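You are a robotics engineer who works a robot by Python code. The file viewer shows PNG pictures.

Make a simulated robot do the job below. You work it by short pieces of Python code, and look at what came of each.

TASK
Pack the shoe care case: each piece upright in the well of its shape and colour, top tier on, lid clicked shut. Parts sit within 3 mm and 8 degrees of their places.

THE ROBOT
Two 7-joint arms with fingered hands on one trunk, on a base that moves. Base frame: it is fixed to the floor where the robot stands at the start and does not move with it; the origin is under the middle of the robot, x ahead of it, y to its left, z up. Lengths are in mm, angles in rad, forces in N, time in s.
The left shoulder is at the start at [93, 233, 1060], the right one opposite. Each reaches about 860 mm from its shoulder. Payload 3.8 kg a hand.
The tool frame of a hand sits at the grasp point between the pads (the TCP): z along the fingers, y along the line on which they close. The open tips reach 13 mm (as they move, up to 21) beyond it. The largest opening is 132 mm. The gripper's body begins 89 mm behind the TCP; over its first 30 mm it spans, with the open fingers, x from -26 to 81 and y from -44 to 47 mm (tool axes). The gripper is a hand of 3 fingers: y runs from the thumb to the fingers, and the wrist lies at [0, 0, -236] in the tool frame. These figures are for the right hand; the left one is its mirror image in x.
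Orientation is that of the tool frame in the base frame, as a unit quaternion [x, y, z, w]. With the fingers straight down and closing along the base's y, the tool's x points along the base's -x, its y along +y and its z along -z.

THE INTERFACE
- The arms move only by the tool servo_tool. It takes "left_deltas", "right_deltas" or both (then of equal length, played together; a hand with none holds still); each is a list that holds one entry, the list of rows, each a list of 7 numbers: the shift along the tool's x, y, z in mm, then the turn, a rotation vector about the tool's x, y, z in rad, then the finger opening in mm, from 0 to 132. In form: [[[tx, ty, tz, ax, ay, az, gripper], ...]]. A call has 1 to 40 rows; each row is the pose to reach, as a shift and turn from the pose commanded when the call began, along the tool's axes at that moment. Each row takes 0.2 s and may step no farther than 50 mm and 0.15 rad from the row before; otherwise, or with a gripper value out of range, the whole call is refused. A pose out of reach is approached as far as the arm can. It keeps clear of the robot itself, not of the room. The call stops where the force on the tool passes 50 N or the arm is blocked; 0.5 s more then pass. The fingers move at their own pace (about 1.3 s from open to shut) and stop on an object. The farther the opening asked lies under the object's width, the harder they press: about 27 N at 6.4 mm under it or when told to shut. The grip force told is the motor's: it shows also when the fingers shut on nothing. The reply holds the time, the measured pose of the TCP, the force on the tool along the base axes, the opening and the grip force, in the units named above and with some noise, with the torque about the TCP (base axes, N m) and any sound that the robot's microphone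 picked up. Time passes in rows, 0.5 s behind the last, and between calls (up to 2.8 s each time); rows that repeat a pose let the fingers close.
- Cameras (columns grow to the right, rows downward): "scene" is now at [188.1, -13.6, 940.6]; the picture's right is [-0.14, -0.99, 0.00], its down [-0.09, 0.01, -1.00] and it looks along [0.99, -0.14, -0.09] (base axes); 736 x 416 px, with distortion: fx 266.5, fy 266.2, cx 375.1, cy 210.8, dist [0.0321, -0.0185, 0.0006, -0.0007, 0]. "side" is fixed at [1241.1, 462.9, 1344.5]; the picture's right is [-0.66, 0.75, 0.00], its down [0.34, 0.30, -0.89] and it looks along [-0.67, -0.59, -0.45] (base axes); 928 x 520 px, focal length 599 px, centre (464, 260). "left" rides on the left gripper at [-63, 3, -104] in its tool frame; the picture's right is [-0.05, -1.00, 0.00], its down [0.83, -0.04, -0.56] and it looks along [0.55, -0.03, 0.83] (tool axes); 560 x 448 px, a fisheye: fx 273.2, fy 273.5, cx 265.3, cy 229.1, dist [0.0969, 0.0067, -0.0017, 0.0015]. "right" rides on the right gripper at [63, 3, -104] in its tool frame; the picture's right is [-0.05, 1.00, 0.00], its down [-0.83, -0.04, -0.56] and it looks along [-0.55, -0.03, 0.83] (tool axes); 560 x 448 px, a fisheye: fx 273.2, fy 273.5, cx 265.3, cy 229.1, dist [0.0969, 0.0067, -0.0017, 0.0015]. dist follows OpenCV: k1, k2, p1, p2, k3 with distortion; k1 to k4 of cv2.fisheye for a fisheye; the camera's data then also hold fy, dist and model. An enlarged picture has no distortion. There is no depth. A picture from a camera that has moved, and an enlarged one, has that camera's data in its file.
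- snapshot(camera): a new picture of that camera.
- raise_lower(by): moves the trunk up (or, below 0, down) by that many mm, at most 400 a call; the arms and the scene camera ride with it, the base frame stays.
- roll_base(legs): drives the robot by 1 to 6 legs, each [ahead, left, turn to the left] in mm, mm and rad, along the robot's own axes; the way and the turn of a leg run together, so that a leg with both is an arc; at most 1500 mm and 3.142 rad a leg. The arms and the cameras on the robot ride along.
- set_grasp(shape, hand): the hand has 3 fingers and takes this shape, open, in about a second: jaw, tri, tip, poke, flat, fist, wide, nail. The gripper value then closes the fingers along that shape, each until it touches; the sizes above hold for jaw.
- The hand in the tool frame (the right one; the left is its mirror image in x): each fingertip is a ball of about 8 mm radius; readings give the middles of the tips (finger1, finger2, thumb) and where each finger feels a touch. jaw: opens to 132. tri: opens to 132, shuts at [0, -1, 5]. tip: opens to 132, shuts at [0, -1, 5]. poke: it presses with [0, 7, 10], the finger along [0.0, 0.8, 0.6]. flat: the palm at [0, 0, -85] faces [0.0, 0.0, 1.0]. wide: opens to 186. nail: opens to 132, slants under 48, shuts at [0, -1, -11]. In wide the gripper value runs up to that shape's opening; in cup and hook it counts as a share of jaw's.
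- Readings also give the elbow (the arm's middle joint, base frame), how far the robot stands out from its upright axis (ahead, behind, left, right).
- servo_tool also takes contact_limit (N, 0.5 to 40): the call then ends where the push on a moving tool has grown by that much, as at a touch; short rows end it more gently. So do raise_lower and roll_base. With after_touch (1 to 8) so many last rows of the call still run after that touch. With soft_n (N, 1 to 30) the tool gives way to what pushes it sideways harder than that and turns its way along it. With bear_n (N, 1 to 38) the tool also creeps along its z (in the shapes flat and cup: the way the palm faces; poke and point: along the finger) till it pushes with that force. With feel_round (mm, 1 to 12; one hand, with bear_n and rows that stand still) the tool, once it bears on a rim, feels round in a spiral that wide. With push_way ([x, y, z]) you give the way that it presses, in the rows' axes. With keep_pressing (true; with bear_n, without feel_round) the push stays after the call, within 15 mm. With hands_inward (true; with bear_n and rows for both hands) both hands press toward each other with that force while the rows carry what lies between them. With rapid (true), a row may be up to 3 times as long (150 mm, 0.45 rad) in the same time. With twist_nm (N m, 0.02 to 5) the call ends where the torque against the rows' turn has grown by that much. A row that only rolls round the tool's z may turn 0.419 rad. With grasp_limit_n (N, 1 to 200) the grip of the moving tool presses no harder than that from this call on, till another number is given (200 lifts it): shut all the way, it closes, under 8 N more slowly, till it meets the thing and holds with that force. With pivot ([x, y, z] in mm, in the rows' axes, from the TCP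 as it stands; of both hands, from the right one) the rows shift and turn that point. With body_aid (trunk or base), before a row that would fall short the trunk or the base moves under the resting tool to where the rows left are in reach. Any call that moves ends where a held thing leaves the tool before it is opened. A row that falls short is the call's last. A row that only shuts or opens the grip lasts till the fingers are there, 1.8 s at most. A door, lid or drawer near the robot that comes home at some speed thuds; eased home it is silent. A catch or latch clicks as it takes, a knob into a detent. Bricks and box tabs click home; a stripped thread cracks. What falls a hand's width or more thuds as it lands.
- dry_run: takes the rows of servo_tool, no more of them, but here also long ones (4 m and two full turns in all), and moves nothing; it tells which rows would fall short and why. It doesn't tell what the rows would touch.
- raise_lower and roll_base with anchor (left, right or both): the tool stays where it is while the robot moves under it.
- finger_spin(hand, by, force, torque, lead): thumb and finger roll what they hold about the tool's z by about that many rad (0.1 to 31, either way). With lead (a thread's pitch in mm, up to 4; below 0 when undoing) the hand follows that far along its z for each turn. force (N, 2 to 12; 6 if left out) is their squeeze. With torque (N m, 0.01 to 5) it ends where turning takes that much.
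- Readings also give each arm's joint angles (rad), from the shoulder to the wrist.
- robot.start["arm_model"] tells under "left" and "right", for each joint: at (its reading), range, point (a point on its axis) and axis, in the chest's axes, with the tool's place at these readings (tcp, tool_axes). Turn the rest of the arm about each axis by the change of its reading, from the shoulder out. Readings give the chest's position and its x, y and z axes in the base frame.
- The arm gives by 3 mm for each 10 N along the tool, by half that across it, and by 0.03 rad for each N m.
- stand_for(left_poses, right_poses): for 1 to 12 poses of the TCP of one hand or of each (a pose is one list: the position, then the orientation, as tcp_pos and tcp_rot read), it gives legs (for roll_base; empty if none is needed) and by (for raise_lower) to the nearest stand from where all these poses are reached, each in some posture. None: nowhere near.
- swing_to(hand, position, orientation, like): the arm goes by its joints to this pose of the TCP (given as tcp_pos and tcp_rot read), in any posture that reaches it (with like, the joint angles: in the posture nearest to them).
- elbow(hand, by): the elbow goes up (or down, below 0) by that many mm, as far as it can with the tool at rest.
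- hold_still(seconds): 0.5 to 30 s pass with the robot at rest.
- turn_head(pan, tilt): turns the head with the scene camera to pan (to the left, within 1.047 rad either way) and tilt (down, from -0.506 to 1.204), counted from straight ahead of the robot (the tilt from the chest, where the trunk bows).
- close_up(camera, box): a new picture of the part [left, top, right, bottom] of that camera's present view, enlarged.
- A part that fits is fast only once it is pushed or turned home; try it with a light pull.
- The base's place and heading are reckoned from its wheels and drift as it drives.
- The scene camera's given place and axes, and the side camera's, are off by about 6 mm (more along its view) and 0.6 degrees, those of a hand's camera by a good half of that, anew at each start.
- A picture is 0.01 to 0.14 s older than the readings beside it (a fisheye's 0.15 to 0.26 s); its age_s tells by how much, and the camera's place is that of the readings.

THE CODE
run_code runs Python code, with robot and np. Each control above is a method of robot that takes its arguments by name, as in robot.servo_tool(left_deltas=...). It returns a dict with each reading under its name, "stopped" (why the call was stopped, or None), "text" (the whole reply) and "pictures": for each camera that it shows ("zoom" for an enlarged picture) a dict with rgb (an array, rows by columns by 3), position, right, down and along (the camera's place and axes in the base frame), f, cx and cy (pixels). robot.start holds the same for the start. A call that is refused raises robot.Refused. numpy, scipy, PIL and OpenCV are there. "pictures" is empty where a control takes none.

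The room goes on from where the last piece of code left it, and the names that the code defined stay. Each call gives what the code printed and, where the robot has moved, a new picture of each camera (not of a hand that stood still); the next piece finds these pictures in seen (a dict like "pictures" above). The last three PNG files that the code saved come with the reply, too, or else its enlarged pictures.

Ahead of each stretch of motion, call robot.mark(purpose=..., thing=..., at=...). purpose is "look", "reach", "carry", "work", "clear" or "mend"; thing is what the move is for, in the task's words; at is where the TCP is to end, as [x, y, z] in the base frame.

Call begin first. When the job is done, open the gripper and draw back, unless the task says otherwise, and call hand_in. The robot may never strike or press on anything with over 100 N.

Request:
begin()

```text
The code runs in /workdir/runs/start0.
clock: 0.0
left_tcp_pos: [439.6, 182.7, 1082.3]
left_tcp_rot: [-0.001, 1.0, 0.0, -0.001]
left_contact_force: [-0.4, 0.1, 0.1]
left_wrist_torque: [-0.02, 0.01, 0.01]
left_width: 131.9
left_finger_force: 0.1
left_shape: jaw
left_fingertips: [[-12.0, 74.3, 5.3], [12.2, 74.4, 4.9], [-0.4, -75.1, 3.8]]
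left_joint angles: [2.299, 1.239, -1.009, 1.789, -1.082, 2.011, -0.337]
left_elbow: [324.7, 423.3, 1178.2]
right_tcp_pos: [445.8, -230.7, 1081.0]
right_tcp_rot: [0.001, 1.0, 0.0, 0.0]
right_contact_force: [-0.1, 1.1, -0.4]
right_wrist_torque: [0.0, 0.01, -0.02]
right_width: 131.6
right_finger_force: 0.0
right_shape: jaw
right_fingertips: [[12.3, 74.5, 5.7], [-11.5, 73.6, 4.6], [0.5, -75.0, 4.2]]
right_joint angles: [2.306, 1.365, -1.061, 1.78, -1.087, 2.011, 2.66]
right_elbow: [301.0, -452.0, 1181.2]
trunk travel left (down, up): [-350.0, 132.0]
robot x, y, heading: [-2.0, 0.6, -0.003]
stands out: [526.0, 280.0, 494.0, 523.0]
chest position: [47.7, -0.7, 1049.6]
chest axes: [[0.874, 0.0, -0.4859], [0.0, 1.0, 0.0], [0.4859, 0.0, 0.874]]
head pan, tilt: [-0.14, 0.087]
at 0 s; pictures: scene, right, left, side
```

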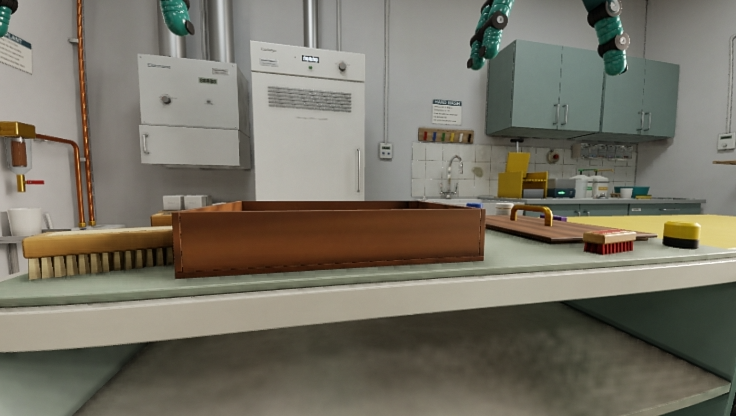

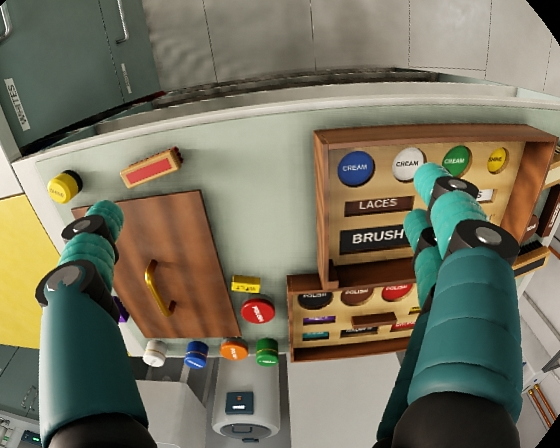

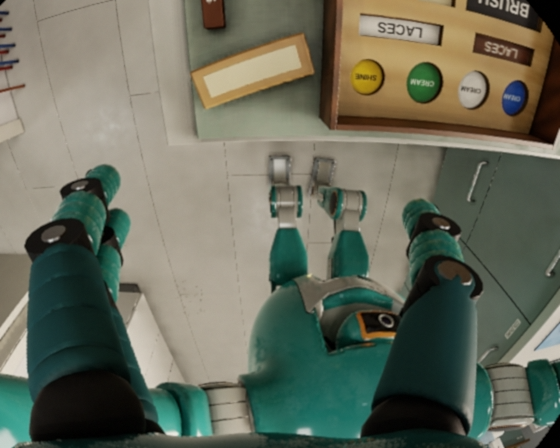

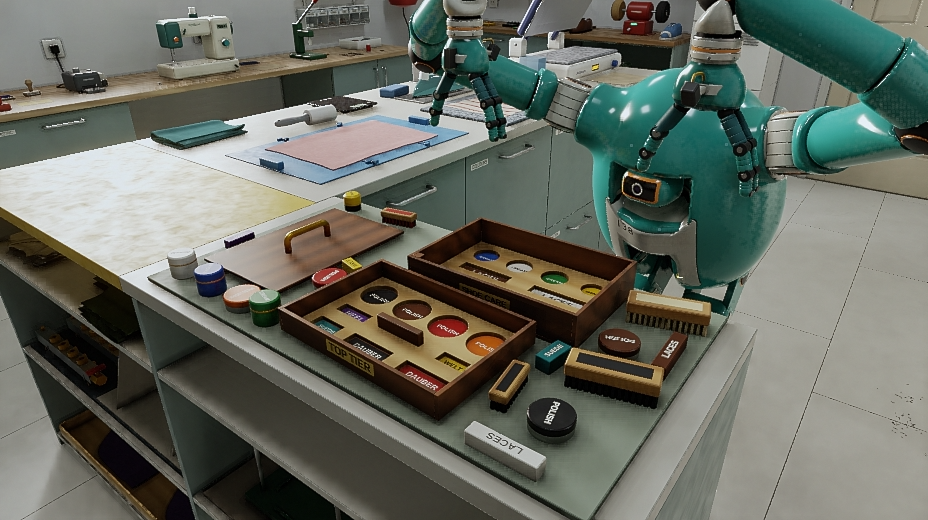

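```python
import pickle, json
from PIL import Image
print(robot.start.keys())
for k,v in robot.start['pictures'].items():
    print(k, {a:(b if a!='rgb' else b.shape) for a,b in v.items()})
print(robot.start['arm_model'])
def save(rgb,name):
    Image.fromarray(np.asarray(rgb).astype(np.uint8)).save(name)
r=robot.close_up(camera='side', box=[130,160,450,340]); save(r['pictures']['zoom']['rgb'],'z1.png'); Z1=r['pictures']['zoom']
print({a:(b if a!='rgb' else b.shape) for a,b in Z1.items()})
r=robot.close_up(camera='side', box=[260,200,660,430]); save(r['pictures']['zoom']['rgb'],'z2.png'); Z2=r['pictures']['zoom']
r=robot.close_up(camera='side', box=[430,270,770,500]); save(r['pictures']['zoom']['rgb'],'z3.png'); Z3=r['pictures']['zoom']
```

```text
dict_keys(['stopped', 'text', 'clock', 'left_tcp_pos', 'left_tcp_rot', 'left_contact_force', 'left_wrist_torque', 'left_width', 'left_finger_force', 'left_shape', 'left_fingertips', 'left_joint angles', 'left_elbow', 'right_tcp_pos', 'right_tcp_rot', 'right_contact_force', 'right_wrist_torque', 'right_width', 'right_finger_force', 'right_shape', 'right_fingertips', 'right_joint angles', 'right_elbow', 'trunk travel left (down, up)', 'robot x, y, heading', 'stands out', 'chest position', 'chest axes', 'head pan, tilt', 'pictures', 'arm_model'])
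scene {'position': array([188.1, -13.6, 940.6]), 'right': array([-0.1399, -0.9902,  0.    ]), 'down': array([-0.086 ,  0.0121, -0.9962]), 'along': array([ 0.9864, -0.1393, -0.0868]), 'f': 266.5, 'cx': 375.1, 'cy': 210.8, 'fy': 266.2, 'dist': array([ 0.0321, -0.0185,  0.0006, -0.0007,  0.    ]), 'model': 'radial', 'age_s': 0.026, 'rgb': (416, 736, 3)}
right {'position': array([ 381.9, -228. , 1186.2]), 'right': array([0.0518, 0.9986, 0.0018]), 'down': array([ 0.83  , -0.0441,  0.556 ]), 'along': array([ 0.5554, -0.0273, -0.8312]), 'f': 273.2, 'cx': 265.3, 'cy': 229.1, 'fy': 273.5, 'dist': array([ 0.0969,  0.0067, -0.0017,  0.0015]), 'model': 'fisheye', 'age_s': 0.211, 'rgb': (448, 560, 3)}
left {'position': array([ 501.5,  186.6, 1185. ]), 'right': array([ 5.220e-02, -9.986e-01,  5.000e-04]), 'down': array([-0.8307, -0.0432,  0.5549]), 'along': array([-0.5542, -0.0293, -0.8319]), 'f': 273.2, 'cx': 265.3, 'cy': 229.1, 'fy': 273.5, 'dist': array([ 0.0969,  0.0067, -0.0017,  0.0015]), 'model': 'fisheye', 'age_s': 0.184, 'rgb': (448, 560, 3)}
side {'position': array([1241.1,  462.9, 1344.5]), 'right': array([-0.6612,  0.7502,  0.    ]), 'down': array([ 0.3375,  0.2975, -0.8931]), 'along': array([-0.67  , -0.5905, -0.4499]), 'f': 599.1, 'cx': 464.0, 'cy': 260.0, 'age_s': 0.05, 'rgb': (520, 928, 3)}
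{'left': {'at': [2.29842, 1.23901, -1.0081, 1.78949, -1.08245, 2.00992, -0.33755], 'range': [[-1.15192, 2.96706], [-0.40143, 2.56563], [-2.56563, 2.56563], [0.03491, 2.51327], [-2.86234, 2.86234], [-2.00713, 2.00713], [-3.00197, 3.00197]], 'point': [[20.0, 173.9, 0.0], [35.2, 232.9, 32.4], [77.9, 296.2, 91.8], [182.0, 422.4, 250.0], [201.0, 355.3, 321.3], [212.3, 182.6, 426.1], [239.0, 182.5, 378.0]], 'axis': [[0.0, -0.9553, -0.2955], [-0.6651, -0.2207, 0.7134], [-0.441, -0.6548, -0.6138], [0.884, -0.1989, -0.423], [-0.0556, 0.8538, -0.5176], [0.8246, 0.3315, 0.4584], [-0.4859, 0.0003, 0.874]], 'slides': [False, False, False, False, False, False, False], 'tcp': [327.1, 182.5, 219.5], 'tool_axes': [[-0.874, -0.0004, -0.4859], [-0.0003, 1.0, -0.0004], [0.4859, -0.0003, -0.874]]}, 'right': {'at': [2.30488, 1.3645, -1.06133, 1.77989, -1.08821, 2.00992, 2.66023], 'range': [[-1.15192, 2.96706], [-0.40143, 2.56563], [-2.56563, 2.56563], [0.03491, 2.51327], [-2.86234, 2.86234], [-2.00713, 2.00713], [-3.00197, 3.00197]], 'point': [[20.0, -173.9, 0.0], [35.1, -232.8, 32.5], [70.0, -304.4, 87.6], [158.3, -451.7, 236.9], [185.5, -392.7, 312.6], [217.9, -230.4, 429.1], [244.6, -230.4, 381.0]], 'axis': [[0.0, -0.9553, 0.2955], [0.67, -0.2194, -0.7092], [0.36, -0.7395, 0.5688], [-0.9015, -0.1188, 0.4161], [0.1601, 0.8017, 0.5759], [-0.7745, 0.4638, -0.4302], [0.4859, 0.0005, -0.874]], 'slides': [False, False, False, False, False, False, False], 'tcp': [332.7, -230.3, 222.5], 'tool_axes': [[-0.874, 0.0008, -0.4859], [0.0004, 1.0, 0.0009], [0.4859, 0.0005, -0.874]]}}
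{'position': array([1241.1,  462.9, 1344.5]), 'right': array([-0.6612,  0.7502,  0.    ]), 'down': array([ 0.3375,  0.2975, -0.8931]), 'along': array([-0.67  , -0.5905, -0.4499]), 'f': 1730.9, 'cx': 966.7, 'cy': 288.9, 'age_s': 0.05, 'rgb': (520, 928, 3)}
at 0 s; pictures: z1.png, z2.png, z3.png
```

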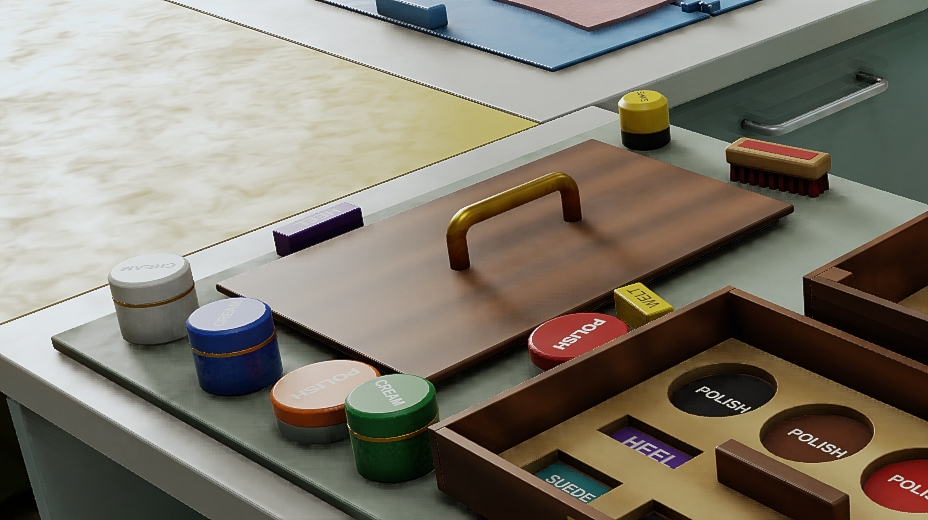

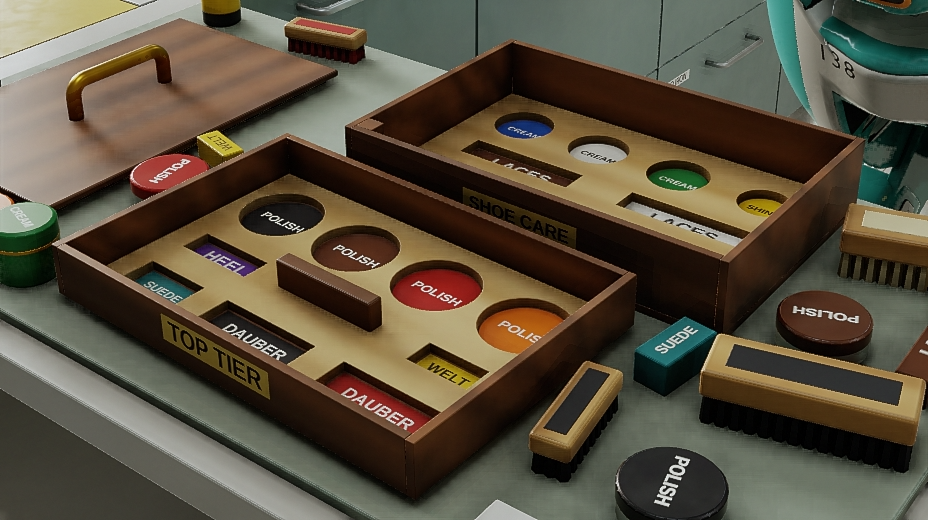

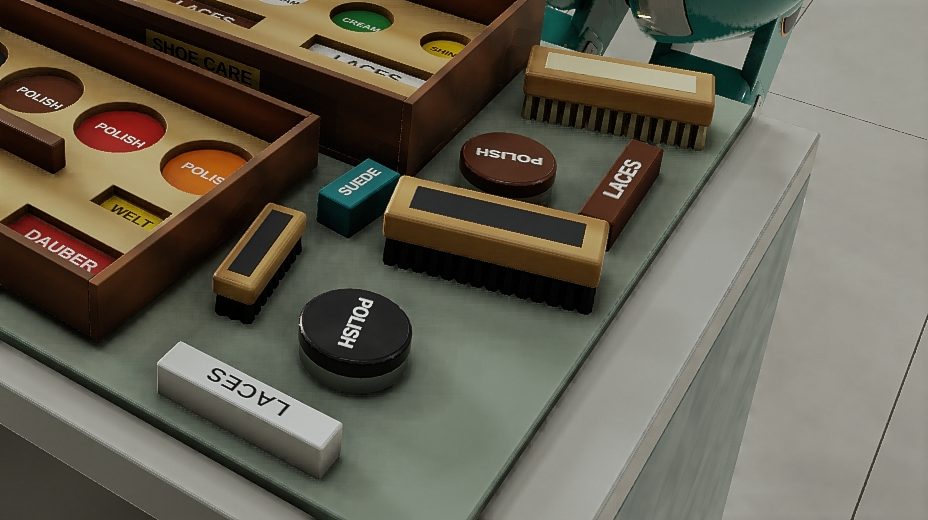

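```python
r=robot.close_up(camera='right', box=[20,120,300,380]); save(r['pictures']['zoom']['rgb'],'z1.png'); R1=r['pictures']['zoom']
print({a:(b if a!='rgb' else b.shape) for a,b in R1.items()})
r=robot.close_up(camera='right', box=[270,110,560,380]); save(r['pictures']['zoom']['rgb'],'z2.png'); R2=r['pictures']['zoom']
print({a:(b if a!='rgb' else b.shape) for a,b in R2.items()})
r=robot.close_up(camera='left', box=[170,0,560,170]); save(r['pictures']['zoom']['rgb'],'z3.png'); L1=r['pictures']['zoom']
print({a:(b if a!='rgb' else b.shape) for a,b in L1.items()})
```

```text
{'position': array([ 381.9, -228. , 1186.2]), 'right': array([0.0518, 0.9986, 0.0018]), 'down': array([ 0.83  , -0.0441,  0.556 ]), 'along': array([ 0.5554, -0.0273, -0.8312]), 'f': 411.7, 'cx': 503.2, 'cy': 231.8, 'age_s': 0.211, 'rgb': (560, 560, 3)}
{'position': array([ 381.9, -228. , 1186.2]), 'right': array([0.0518, 0.9986, 0.0018]), 'down': array([ 0.83  , -0.0441,  0.556 ]), 'along': array([ 0.5554, -0.0273, -0.8312]), 'f': 340.0, 'cx': -6.2, 'cy': 244.6, 'age_s': 0.211, 'rgb': (560, 560, 3)}
{'position': array([ 501.5,  186.6, 1185. ]), 'right': array([ 5.220e-02, -9.986e-01,  5.000e-04]), 'down': array([-0.8307, -0.0432,  0.5549]), 'along': array([-0.5542, -0.0293, -0.8319]), 'f': 217.2, 'cx': 94.1, 'cy': 465.5, 'age_s': 0.184, 'rgb': (560, 560, 3)}
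at 0 s; pictures: z1.png, z2.png, z3.png
```

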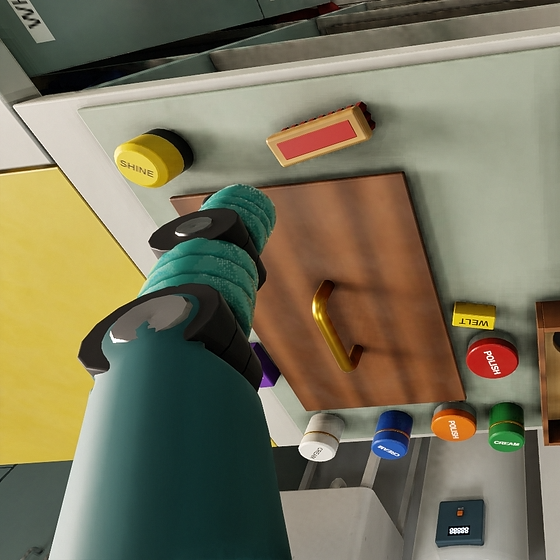

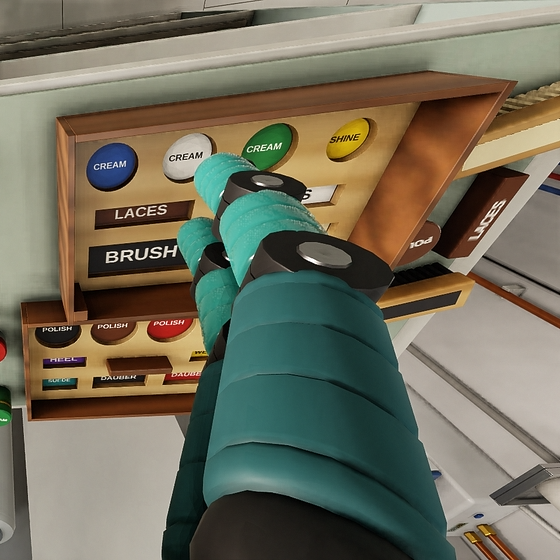

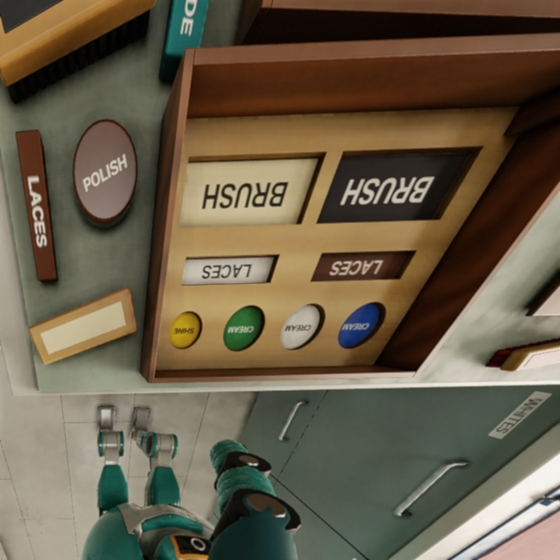

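```python
import time, cv2
from scipy.spatial.transform import Rotation as Rot
from scipy.optimize import least_squares
def camR(c): 
    M=np.array([c['right'],c['down'],c['along']],float)
    u,s,vt=np.linalg.svd(M); return u@vt
def proj(c,P):
    P=np.asarray(P,float); q=(P-np.asarray(c['position']))@camR(c).T
    fx=c['f']; fy=c.get('fy',fx); m=c.get('model')
    if m=='fisheye':
        k=c['dist']; r=np.hypot(q[...,0],q[...,1])+1e-12; th=np.arctan2(r,q[...,2])
        td=th*(1+k[0]*th**2+k[1]*th**4+k[2]*th**6+k[3]*th**8)
        x=q[...,0]/r*td; y=q[...,1]/r*td
    else:
        x=q[...,0]/q[...,2]; y=q[...,1]/q[...,2]
        if m=='radial':
            k1,k2,p1,p2,k3=c['dist']; r2=x*x+y*y; s=1+k1*r2+k2*r2**2+k3*r2**3
            x,y=x*s+2*p1*x*y+p2*(r2+2*x*x), y*s+p1*(r2+2*y*y)+2*p2*x*y
        x=np.where(q[...,2]>0,x,1e6)
    return np.stack([fx*x+c['cx'],fy*y+c['cy']],-1)
def ray(c,px):
    px=np.asarray(px,float); fx=c['f']; fy=c.get('fy',fx); m=c.get('model')
    x=(px[...,0]-c['cx'])/fx; y=(px[...,1]-c['cy'])/fy
    if m=='fisheye':
        k=c['dist']; td=np.hypot(x,y)+1e-12; th=td.copy()
        for i in range(20): th=td/(1+k[0]*th**2+k[1]*th**4+k[2]*th**6+k[3]*th**8)
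        d=np.stack([x/td*np.sin(th),y/td*np.sin(th),np.cos(th)],-1)
    else:
        if m=='radial':
            k1,k2,p1,p2,k3=c['dist']; x0,y0=x,y
            for i in range(20):
                r2=x*x+y*y; s=1+k1*r2+k2*r2**2+k3*r2**3
                x,y=(x0-2*p1*x*y-p2*(r2+2*x*x))/s,(y0-p1*(r2+2*y*y)-2*p2*x*y)/s
        d=np.stack([x,y,np.ones_like(x)],-1); d=d/np.linalg.norm(d,axis=-1,keepdims=True)
    return d@camR(c)
def onz(c,px,z):
    d=ray(c,px); o=np.asarray(c['position']); t=(z-o[2])/d[...,2]; return o+d*t[...,None]
def tri(obs):
    A=np.zeros((3,3)); b=np.zeros(3)
    for c,px in obs:
        d=ray(c,px); M=np.eye(3)-np.outer(d,d); A+=M; b+=M@np.asarray(c['position'])
    P=np.linalg.solve(A,b)
    return P,[round(float(np.linalg.norm(np.cross(P-c['position'],ray(c,px)))),1) for c,px in obs]
np.set_printoptions(precision=1,suppress=True,linewidth=200)
S=robot.start['pictures']
print('case near-right', tri([(Z2,(514,40)),(R2,(56,117)),(L1,(416,372)),(S['scene'],(485,209))]))
print('case near-left', tri([(Z2,(864,139)),(R2,(517,81)),(L1,(147,381)),(S['scene'],(172,212))]))
print('case far-left', tri([(Z2,(727,263)),(L1,(186,49))]))
print('case far-right', tri([(Z2,(345,126)),(R2,(64,321))]))
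print('tier', tri([(Z2,(288,134)),(R2,(21,303))]), tri([(Z2,(54,244)),(R2,(27,421))]))
print('lid', tri([(Z1,(794,207)),(R1,(404,172))]), tri([(Z1,(591,139)),(R1,(170,197))]), tri([(Z1,(415,383)),(R1,(466,400))]), tri([(Z1,(216,285)),(R1,(305,411))]))
print('mat', tri([(Z1,(51,338)),(R1,(298,441))]), tri([(Z3,(756,104)),(L1,(38,390))]))
```

```text
case near-right (array([ 461. , -180.8,  918.1]), [3.3, 13.5, 11.3, 6.0])
case near-left (array([442.3, 123.8, 925.2]), [7.0, 9.3, 5.0, 6.4])
case far-left (array([646.2, 135.1, 927.7]), [1.4, 1.4])
case far-right (array([ 662.4, -165.6,  923.7]), [0.7, 0.7])
tier (array([ 664.4, -215.8,  898. ]), [7.8, 7.8]) (array([ 877.5, -202.7,  912.7]), [2.4, 2.4])
lid (array([ 526.9, -318.3,  874.8]), [1.2, 1.2]) (array([ 538.8, -522.4,  874. ]), [0.6, 0.6]) (array([ 830.6, -295.8,  880.6]), [1.0, 1.0]) (array([ 840.4, -497.7,  879.1]), [3.8, 3.8])
mat (array([ 925.8, -538.6,  865.5]), [6.7, 6.7]) (array([417.1, 259.8, 873.1]), [1.0, 1.0])
at 0 s; pictures: none, as the robot has not moved
```

```python
def tiles(cam, box, step):
    out=[]
    sx,sy=step
    for y in np.arange(box[1],box[3],sy*0.9):
        for x in np.arange(box[0],box[2],sx*0.9):
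            W,H={'side':(928,520),'scene':(736,416)}.get(cam,(560,448))
            x1=min(x+sx,W); y1=min(y+sy,H)
            r=robot.close_up(camera=cam, box=[int(x1-sx),int(y1-sy),int(x1),int(y1)])
            out.append(r['pictures']['zoom'])
    return out
def sample(T,P):
    # T: list of pictures, P: (h,w,3) world points -> image, best (most central / sharpest) tile
    out=np.zeros(P.shape[:2]+(3,),np.uint8); best=np.full(P.shape[:2],-1.0)
    for c in T:
        uv=proj(c,P); h,w=c['rgb'].shape[:2]
        m=np.minimum(np.minimum(uv[...,0],w-1-uv[...,0]),np.minimum(uv[...,1],h-1-uv[...,1]))
        sc=np.where(m>1,(m+ (1000 if c.get('model') is None else 0)),-1)
        sel=sc>best
        if not sel.any(): continue
        im=cv2.remap(np.asarray(c['rgb']),np.clip(uv[...,0],-10,5000).astype(np.float32),np.clip(uv[...,1],-10,5000).astype(np.float32),cv2.INTER_CUBIC)
        out[sel]=im[sel]; best[sel]=sc[sel]
    return out
def ortho(T,z,xr,yr,s=2.0,grid=50,name=None,gain=1.0):
    # picture up = +x, picture left = +y
    xs=xr[1]-(np.arange(int((xr[1]-xr[0])*s)))/s; ys=yr[1]-(np.arange(int((yr[1]-yr[0])*s)))/s
    X,Y=np.meshgrid(xs,ys,indexing='ij'); P=np.stack([X,Y,np.full_like(X,z)],-1)
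    im=sample(T,P)
    if gain!=1: im=(255*(im/255.)**(1/gain)).astype(np.uint8)
    im=np.ascontiguousarray(im)
    if grid:
        for x in np.arange(np.ceil(xr[0]/grid)*grid,xr[1]+1e-6,grid):
            v=int(round((xr[1]-x)*s)); cv2.line(im,(0,v),(8,v),(0,255,255),1); cv2.putText(im,'%d'%x,(10,v+4),0,0.4,(0,255,255),1)
            for y in np.arange(np.ceil(yr[0]/grid)*grid,yr[1]+1e-6,grid):
                u=int(round((yr[1]-y)*s)); cv2.drawMarker(im,(u,v),(0,255,255),cv2.MARKER_CROSS,5,1)
        for y in np.arange(np.ceil(yr[0]/grid)*grid,yr[1]+1e-6,grid):
            u=int(round((yr[1]-y)*s)); cv2.putText(im,'%d'%y,(u-14,12),0,0.4,(0,255,255),1)
    if name: save(im,name)
    return im
t0=time.time()
TS=tiles('side',[135,175,740,500],(160,90))
TR=tiles('right',[30,110,560,380],(96,96))
TL=tiles('left',[170,0,560,150],(96,96))
print(len(TS),len(TR),len(TL),time.time()-t0)
ortho(TS,890,(390,970),(-600,350),1.6,name='z1.png',gain=1.3)
ortho(TR,890,(390,970),(-600,350),1.6,name='z2.png')
ortho(TL,890,(390,970),(-600,350),1.6,name='z3.png')
```

```text
25 28 10 89.23147773742676
at 0 s; pictures: z1.png, z2.png, z3.png
```

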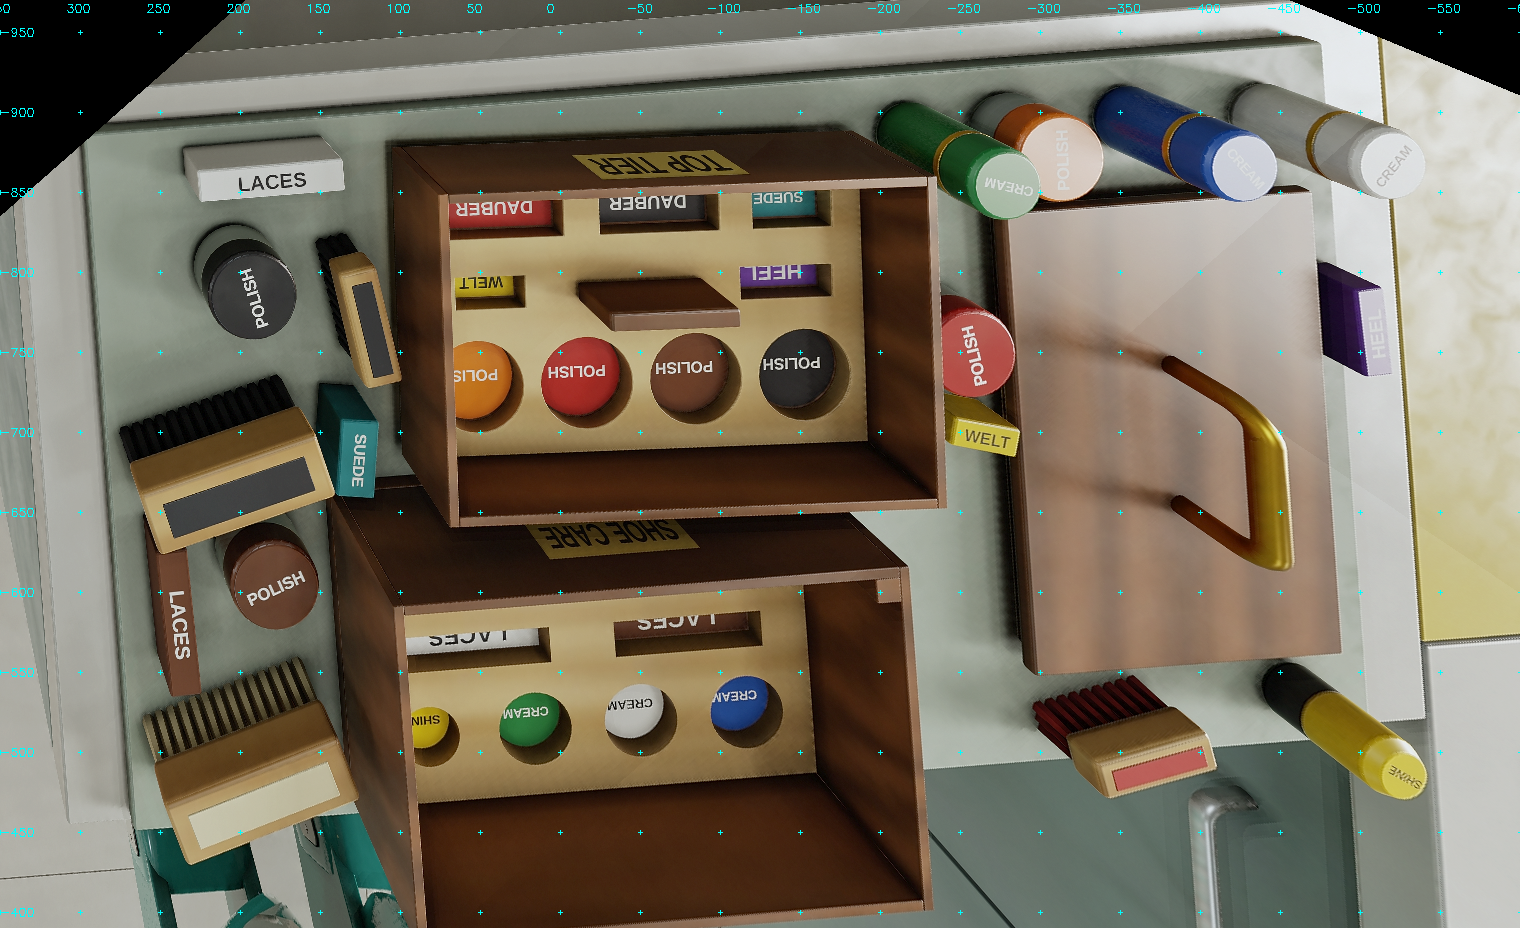

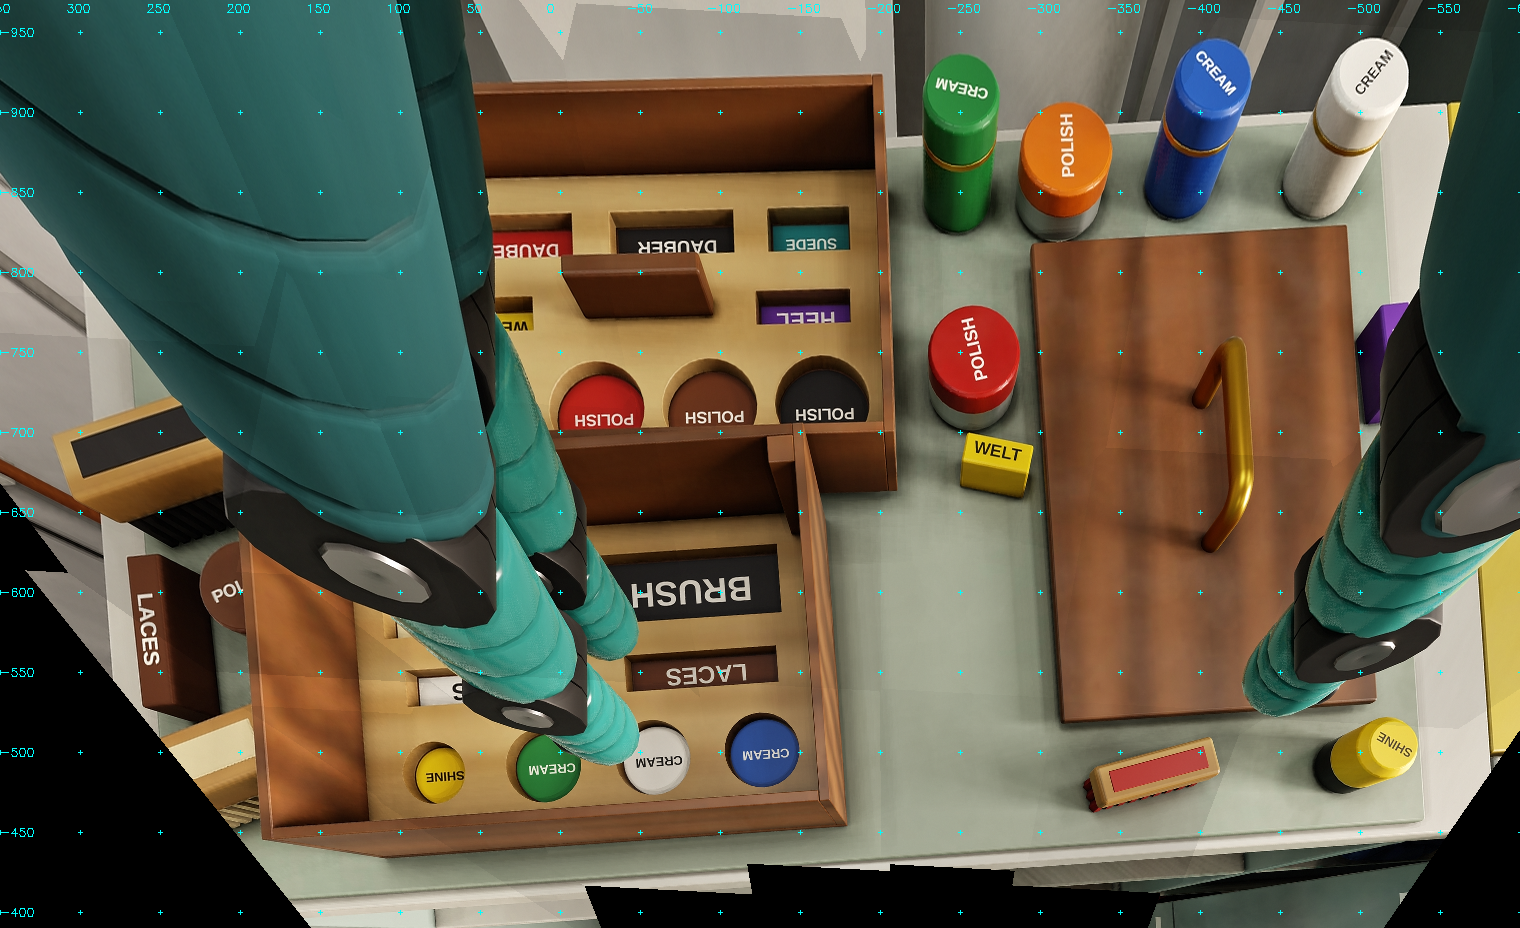

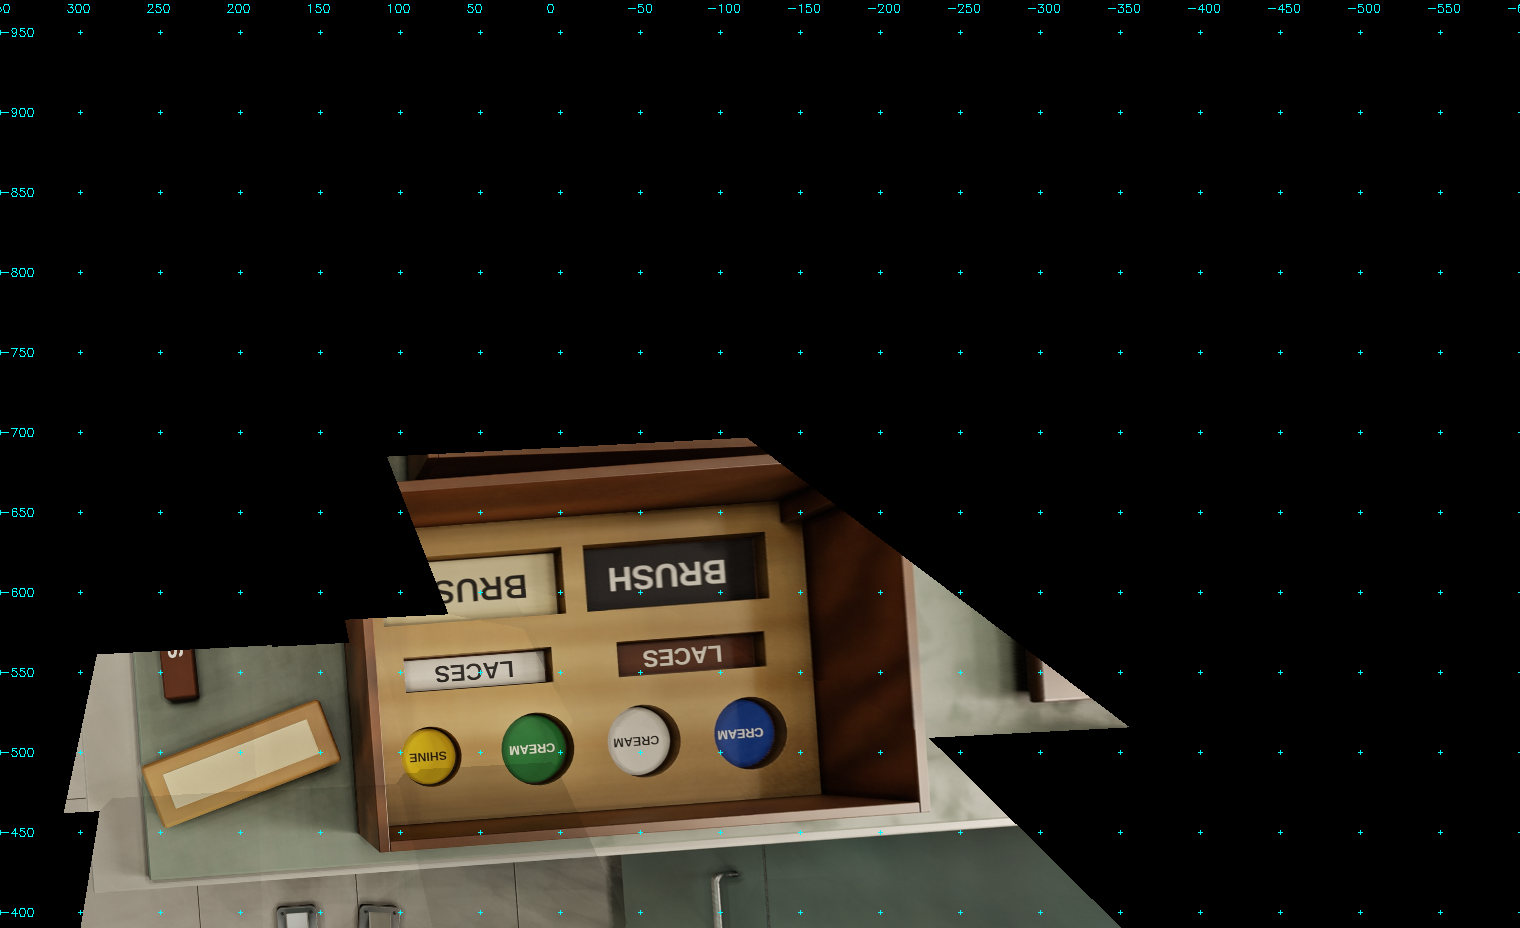

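```python
r=robot.close_up(camera='scene', box=[470,170,720,290]); save(r['pictures']['zoom']['rgb'],'z1.png'); C1=r['pictures']['zoom']
r=robot.close_up(camera='scene', box=[10,180,250,300]); save(r['pictures']['zoom']['rgb'],'z2.png'); C2=r['pictures']['zoom']
r=robot.close_up(camera='side', box=[370,0,800,230]); save(r['pictures']['zoom']['rgb'],'z3.png'); Z4=r['pictures']['zoom']
for c in (C1,C2,Z4): print({a:(b if a!='rgb' else b.shape) for a,b in c.items()})
```

```text
{'position': array([188.1, -13.6, 940.6]), 'right': array([-0.1, -1. ,  0. ]), 'down': array([-0.1,  0. , -1. ]), 'along': array([ 1. , -0.1, -0.1]), 'f': 778.9, 'cx': -276.0, 'cy': 152.2, 'age_s': 0.026, 'rgb': (416, 736, 3)}
{'position': array([188.1, -13.6, 940.6]), 'right': array([-0.1, -1. ,  0. ]), 'down': array([-0.1,  0. , -1. ]), 'along': array([ 1. , -0.1, -0.1]), 'f': 804.3, 'cx': 1109.6, 'cy': 119.7, 'age_s': 0.026, 'rgb': (416, 736, 3)}
{'position': array([1241.1,  462.9, 1344.5]), 'right': array([-0.7,  0.8,  0. ]), 'down': array([ 0.3,  0.3, -0.9]), 'along': array([-0.7, -0.6, -0.4]), 'f': 1293.0, 'cx': 202.9, 'cy': 561.1, 'age_s': 0.05, 'rgb': (520, 928, 3)}
at 0 s; pictures: z1.png, z2.png, z3.png
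```

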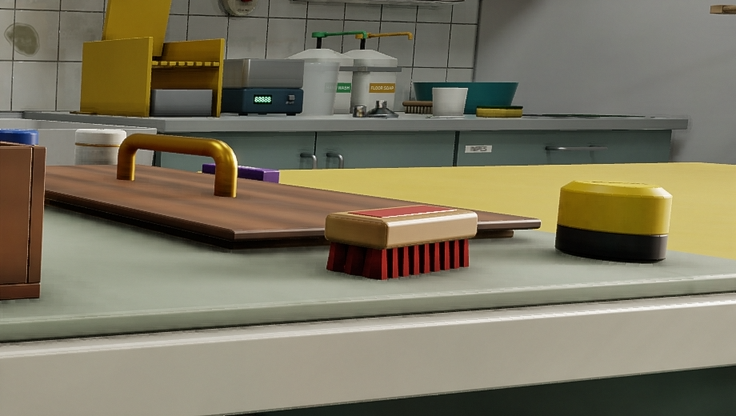

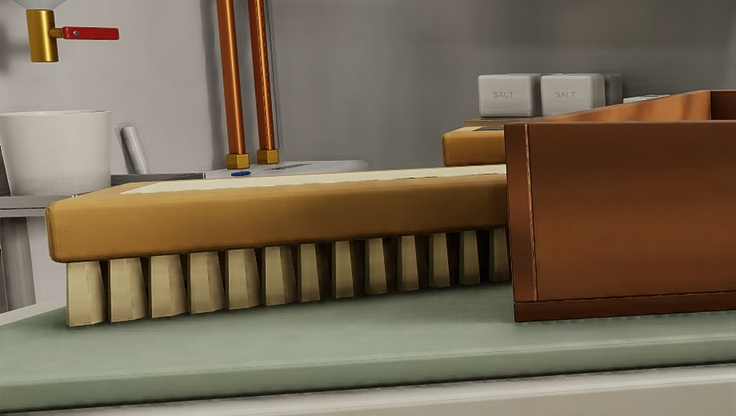

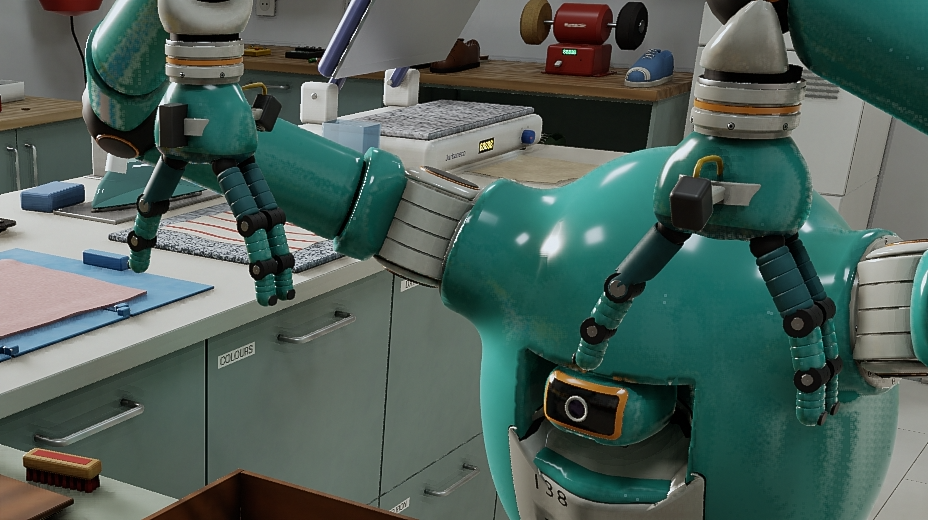

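```python
def o2w(u,v,z=890,xr=(390,970),yr=(-600,350),s=1.6): return np.array([xr[1]-v/s, yr[1]-u/s, z])
picks={'side':dict(cFR=(908,567),cFL=(394,606),cNR=(932,910),tFL=(439,195),tFR=(936,177),tNR=(946,507),tNL=(451,527),
  wBlue=(747,712),wWhite=(641,720),wGreen=(536,729),wShine=(429,737),lbNL=(616,657),lbNR=(762,646),lwNR=(551,661),
  lidFR=(1311,192),lidNR=(1341,652),lidNL=(1036,674),green=(1008,186),orange=(1060,158),blue=(1243,168),white=(1393,166),red=(974,354),shine=(1402,776),
  matNL=(133,828),cb1=(188,816),cb2=(326,762),cb3=(339,796),cb4=(201,849),rd1=(1112,770),rd2=(1202,745),rd3=(1208,766),rd4=(1118,792),
  dbNL=(600,235),dbNR=(719,229),suNL=(752,226),suNR=(830,223),heNR=(831,295),hdR=(739,310),hdL=(612,314)),
 'right':dict(cFR=(803,423),cNR=(847,825),cNL=(262,839),tFR=(882,74),wBlue=(762,749),wGreen=(546,766),wShine=(434,772),lbNL=(627,692),lbNR=(778,681),
  lidFL=(1031,244),lidFR=(1347,226),lidNR=(1376,698),lidNL=(1063,718),green=(961,92),orange=(1066,147),blue=(1214,76),white=(1371,76),red=(974,351),shine=(1390,743),
  rd1=(1109,772),rd2=(1202,748),rd3=(1207,767),rd4=(1114,791),dbNR=(734,252),suNL=(769,252),suNR=(850,249),heNR=(851,322),hdR=(698,253),hdL=(561,257)),
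 'left':dict(wBlue=(750,733),wWhite=(644,741),wGreen=(538,749),wShine=(431,756),lbNL=(619,677),lbNR=(766,666),lwNR=(553,682),cNR=(931,811),cNL=(381,852),
  cb1=(163,775),cb2=(307,720),cb3=(319,753),cb4=(177,809),matNL=(150,880),lidNL=(1043,702))}
OBS=[]  # (camkey, cam position, camR, direction(world nominal), point name, sigma rad)
def addobs(key,c,d,name,sig=0.001,stand=0): OBS.append(dict(key=key,o=np.array(c['position'],float),R=camR(c),d=d/np.linalg.norm(d),name=name,sig=sig,stand=stand))
for k,pp in picks.items():
    c=S[k]
    for n,(u,v) in pp.items(): addobs(k,c,o2w(u,v)-c['position'],n,0.0008 if k=='side' else 0.0015)
for c,n,px in [(C2,'cNL',(504,123)),(C1,'cNR',(46,146)),(C1,'lidNL',(235,233)),(C1,'lidNR',(541,219)),(C1,'shine',(616,184))]:
    addobs('scene',c,ray(c,px),n,0.002)
PRI={'side':(6,0.0105),'scene':(6,0.0105),'left':(3.3,0.006),'right':(3.3,0.006)}
def bundle(OBS,verbose=True):
    keys=list(PRI); names=sorted({o['name'] for o in OBS if sum(p['name']==o['name'] for p in OBS)>1})
    O=[o for o in OBS if o['name'] in names]
    P0=[]
    for n in names:
        A=np.zeros((3,3)); b=np.zeros(3)
        for o in O:
            if o['name']==n: M=np.eye(3)-np.outer(o['d'],o['d']); A+=M; b+=M@o['o']
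        P0.append(np.linalg.solve(A,b))
    ki=np.array([keys.index(o['key']) for o in O]); ni=np.array([names.index(o['name']) for o in O])
    oo=np.array([o['o'] for o in O]); RR=np.array([o['R'] for o in O]); dc=np.einsum('nij,nj->ni',RR,np.array([o['d'] for o in O])); sg=np.array([o['sig'] for o in O])
    pri=np.array([[PRI[k][0]]*3+[PRI[k][1]]*3 for k in keys])/1.4
    def res(x,raw=False):
        C=x[:6*len(keys)].reshape(-1,6); P=x[6*len(keys):].reshape(-1,3)
        q=np.einsum('nij,nj->ni',RR,P[ni]-oo)-C[ki,:3]
        d=Rot.from_rotvec(C[ki,3:]).apply(dc)
        e=np.cross(q/np.linalg.norm(q,axis=1,keepdims=True),d)
        if raw: return np.linalg.norm(np.cross(q,d),axis=1)
        return np.r_[(e/sg[:,None]).ravel(),(C/pri).ravel()]
    s=least_squares(res,np.r_[np.zeros(6*len(keys)),np.ravel(P0)],loss='soft_l1',x_scale='jac')
    C=dict(zip(keys,s.x[:6*len(keys)].reshape(-1,6))); P=dict(zip(names,s.x[6*len(keys):].reshape(-1,3)))
    e=res(s.x,True)
    if verbose:
        for k in keys: print(k,C[k][:3],np.degrees(C[k][3:]).round(2).tolist())
        for j,n in enumerate(names): print(n,P[n],e[ni==j])
    return C,P
CAL,PT=bundle(OBS)
```

```text
side [ 0.1 -1.9 -4.6] [-0.04, 0.18, 0.09]
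scene [14.  -3.6 -2. ] [1.04, -0.96, 0.04]
left [0.6 2.  2.5] [-0.05, -0.21, 0.15]
right [2.  1.5 9.7] [0.18, -0.25, 0.03]
blue [ 877.6 -392.4  909. ] [0.1 0.1]
cFR [ 662.2 -163.2  926.7] [0.3 0.2]
cNL [442.4 121.6 927.7] [0.4 0.1 0.3]
cNR [ 458.6 -184.7  923.5] [3.6 8.1 4.3 3.2]
cb1 [483.5 244.3 906. ] [0.3 0.1]
cb2 [515.5 159.5 905.5] [0.3 0.1]
cb3 [496.  152.5 906.2] [0. 0.]
cb4 [463.4 236.2 905.9] [0.1 0. ]
dbNR [ 817.1 -109.6  881.9] [0. 0.]
green [ 867.8 -249.1  909.6] [0.2 0.3]
hdL [784.3 -18.  902.7] [0.2 0.3]
hdR [786.4 -96.6 902.5] [0.4 0.4]
heNR [ 774.2 -182.1  881.4] [0.3 0.3]
lbNL [543.5 -42.1 882.2] [0.2 0.1 0.1]
lbNR [ 550.2 -136.   882.1] [0.2 0.1 0.1]
lidFR [ 837.3 -494.4  879.4] [0.3 0.3]
lidNL [ 527.6 -315.4  879.5] [0.2 0.7 1.2 4.5]
lidNR [ 540.7 -513.   879.2] [0.5 0.3 0.7]
lwNR [540.7  -0.6 881.6] [0.4 0.2]
matNL [411.1 261.4 868.2] [0.1 0. ]
orange [ 868.7 -314.1  890.2] [0.1 0.1]
rd1 [ 489.3 -338.6  893.4] [0.4 0.1]
rd2 [ 503.9 -395.2  892.8] [0.8 0.2]
rd3 [ 492.1 -397.7  893.6] [0.6 0.2]
rd4 [ 477.4 -341.   894.6] [0.1 0. ]
red [ 745.9 -258.3  890.4] [0.5 0.3]
shine [ 502.  -498.6  903.2] [0.5 0.3 0.9]
suNL [ 818.4 -131.3  881.3] [0.2 0.2]
suNR [ 820.1 -181.7  881.2] [0.1 0.1]
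tFR [ 874.5 -204.3  911. ] [0.2 0.2]
wBlue [ 507.8 -125.9  882. ] [0.3 0.1 0.3]
wGreen [497.7   9.2 881.7] [0.4 0.1 0.2]
wShine [493.6  78.1 882.6] [0.1 0.1 0. ]
wWhite [502.6 -58.4 881.7] [0.1 0. ]
white [ 878.7 -482.2  909. ] [0.2 0.2]
at 0 s; pictures: none, as the robot has not moved
```

```python
for o in OBS:
    if o['key']=='right' and o['name']=='cNR':
        d=o2w(829,799)-o['o']; o['d']=d/np.linalg.norm(d)
CAL,PT=bundle(OBS)
```

```text
side [ 0.4 -1.7 -5.9] [0.03, 0.2, 0.1]
scene [ 1.8 -8.   2.1] [0.45, 0.2, -0.18]
left [0.2 4.1 2.8] [-0.09, -0.11, 0.01]
right [0.5 0.5 7.9] [0.12, -0.11, -0.02]
blue [ 877.1 -392.7  909.9] [0.1 0.1]
cFR [ 661.2 -163.5  927.4] [0.4 0.2]
cNL [440.4 121.7 928.9] [0.1 0.1 0.1]
cNR [ 461.8 -177.2  927.7] [0.8 0.2 0.5 0.2]
cb1 [481.1 244.7 905.9] [0.4 0.1]
cb2 [513.5 159.6 905.5] [0.3 0.1]
cb3 [494.  152.6 906.3] [0. 0.]
cb4 [461.  236.5 905.7] [0.1 0. ]
dbNR [ 816.6 -109.3  882.6] [0. 0.]
green [ 867.4 -249.2  910.4] [0.2 0.2]
hdL [783.8 -17.5 903.5] [0.3 0.4]
hdR [785.8 -96.4 903.2] [0.3 0.4]
heNR [ 773.5 -182.1  882.1] [0.3 0.3]
lbNL [542.1 -42.1 882.7] [0.2 0.1 0. ]
lbNR [ 549.  -136.3  882.5] [0.3 0.1 0.1]
lidFR [ 836.6 -494.7  880.3] [0.2 0.2]
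lidNL [ 526.5 -315.7  880.4] [0.1 0.3 0.7 0.6]
lidNR [ 539.5 -513.3  880.4] [0.4 0.2 0.7]
lwNR [539.1  -0.6 882. ] [0.4 0.2]
matNL [408.4 261.7 867.9] [0.2 0.1]
orange [ 868.1 -314.3  891.1] [0.1 0.2]
rd1 [ 487.8 -339.3  894.4] [0.2 0.1]
rd2 [ 502.6 -395.8  893.8] [0.7 0.2]
rd3 [ 490.7 -398.3  894.7] [0.5 0.1]
rd4 [ 475.9 -341.7  895.6] [0.3 0.1]
red [ 745.  -258.6  891.1] [0.4 0.3]
shine [ 500.8 -498.5  904.7] [0.2 0.1 0.3]
suNL [ 817.9 -131.1  882. ] [0.2 0.2]
suNR [ 819.5 -181.7  881.9] [0.1 0.1]
tFR [ 874.1 -204.3  911.8] [0.2 0.3]
wBlue [ 506.4 -126.3  882.4] [0.1 0.1 0.2]
wGreen [496.    9.2 882.2] [0.3 0.1 0.1]
wShine [491.8  78.2 883.1] [0.2 0.1 0.1]
wWhite [501.2 -58.5 882.3] [0. 0.]
white [ 878.1 -482.6  909.9] [0.3 0.3]
at 0 s; pictures: none, as the robot has not moved
```

```python
def fix(c,key,CALs=None):
    C=(CALs or CAL)[key]; R=camR(c); d=dict(c)
    d['position']=np.array(c['position'],float)+R.T@C[:3]
    Rn=Rot.from_rotvec(C[3:]).as_matrix().T@R
    d['right'],d['down'],d['along']=Rn
    return d
fS=[fix(c,'side') for c in TS]; fR=[fix(c,'right') for c in TR]; fL=[fix(c,'left') for c in TL]+[fix(L1,'left')]
ortho(fS,882.3,(650,900),(-230,130),4,name='z1.png',gain=1.3,grid=20)
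ortho(fL,882.3,(420,680),(-200,160),4,name='z2.png',gain=1.3,grid=20)
ortho(fR,882.3,(650,900),(-230,130),4,name='z3.png',gain=1.1,grid=20);
```

```text
at 0 s; pictures: z1.png, z2.png, z3.png
```

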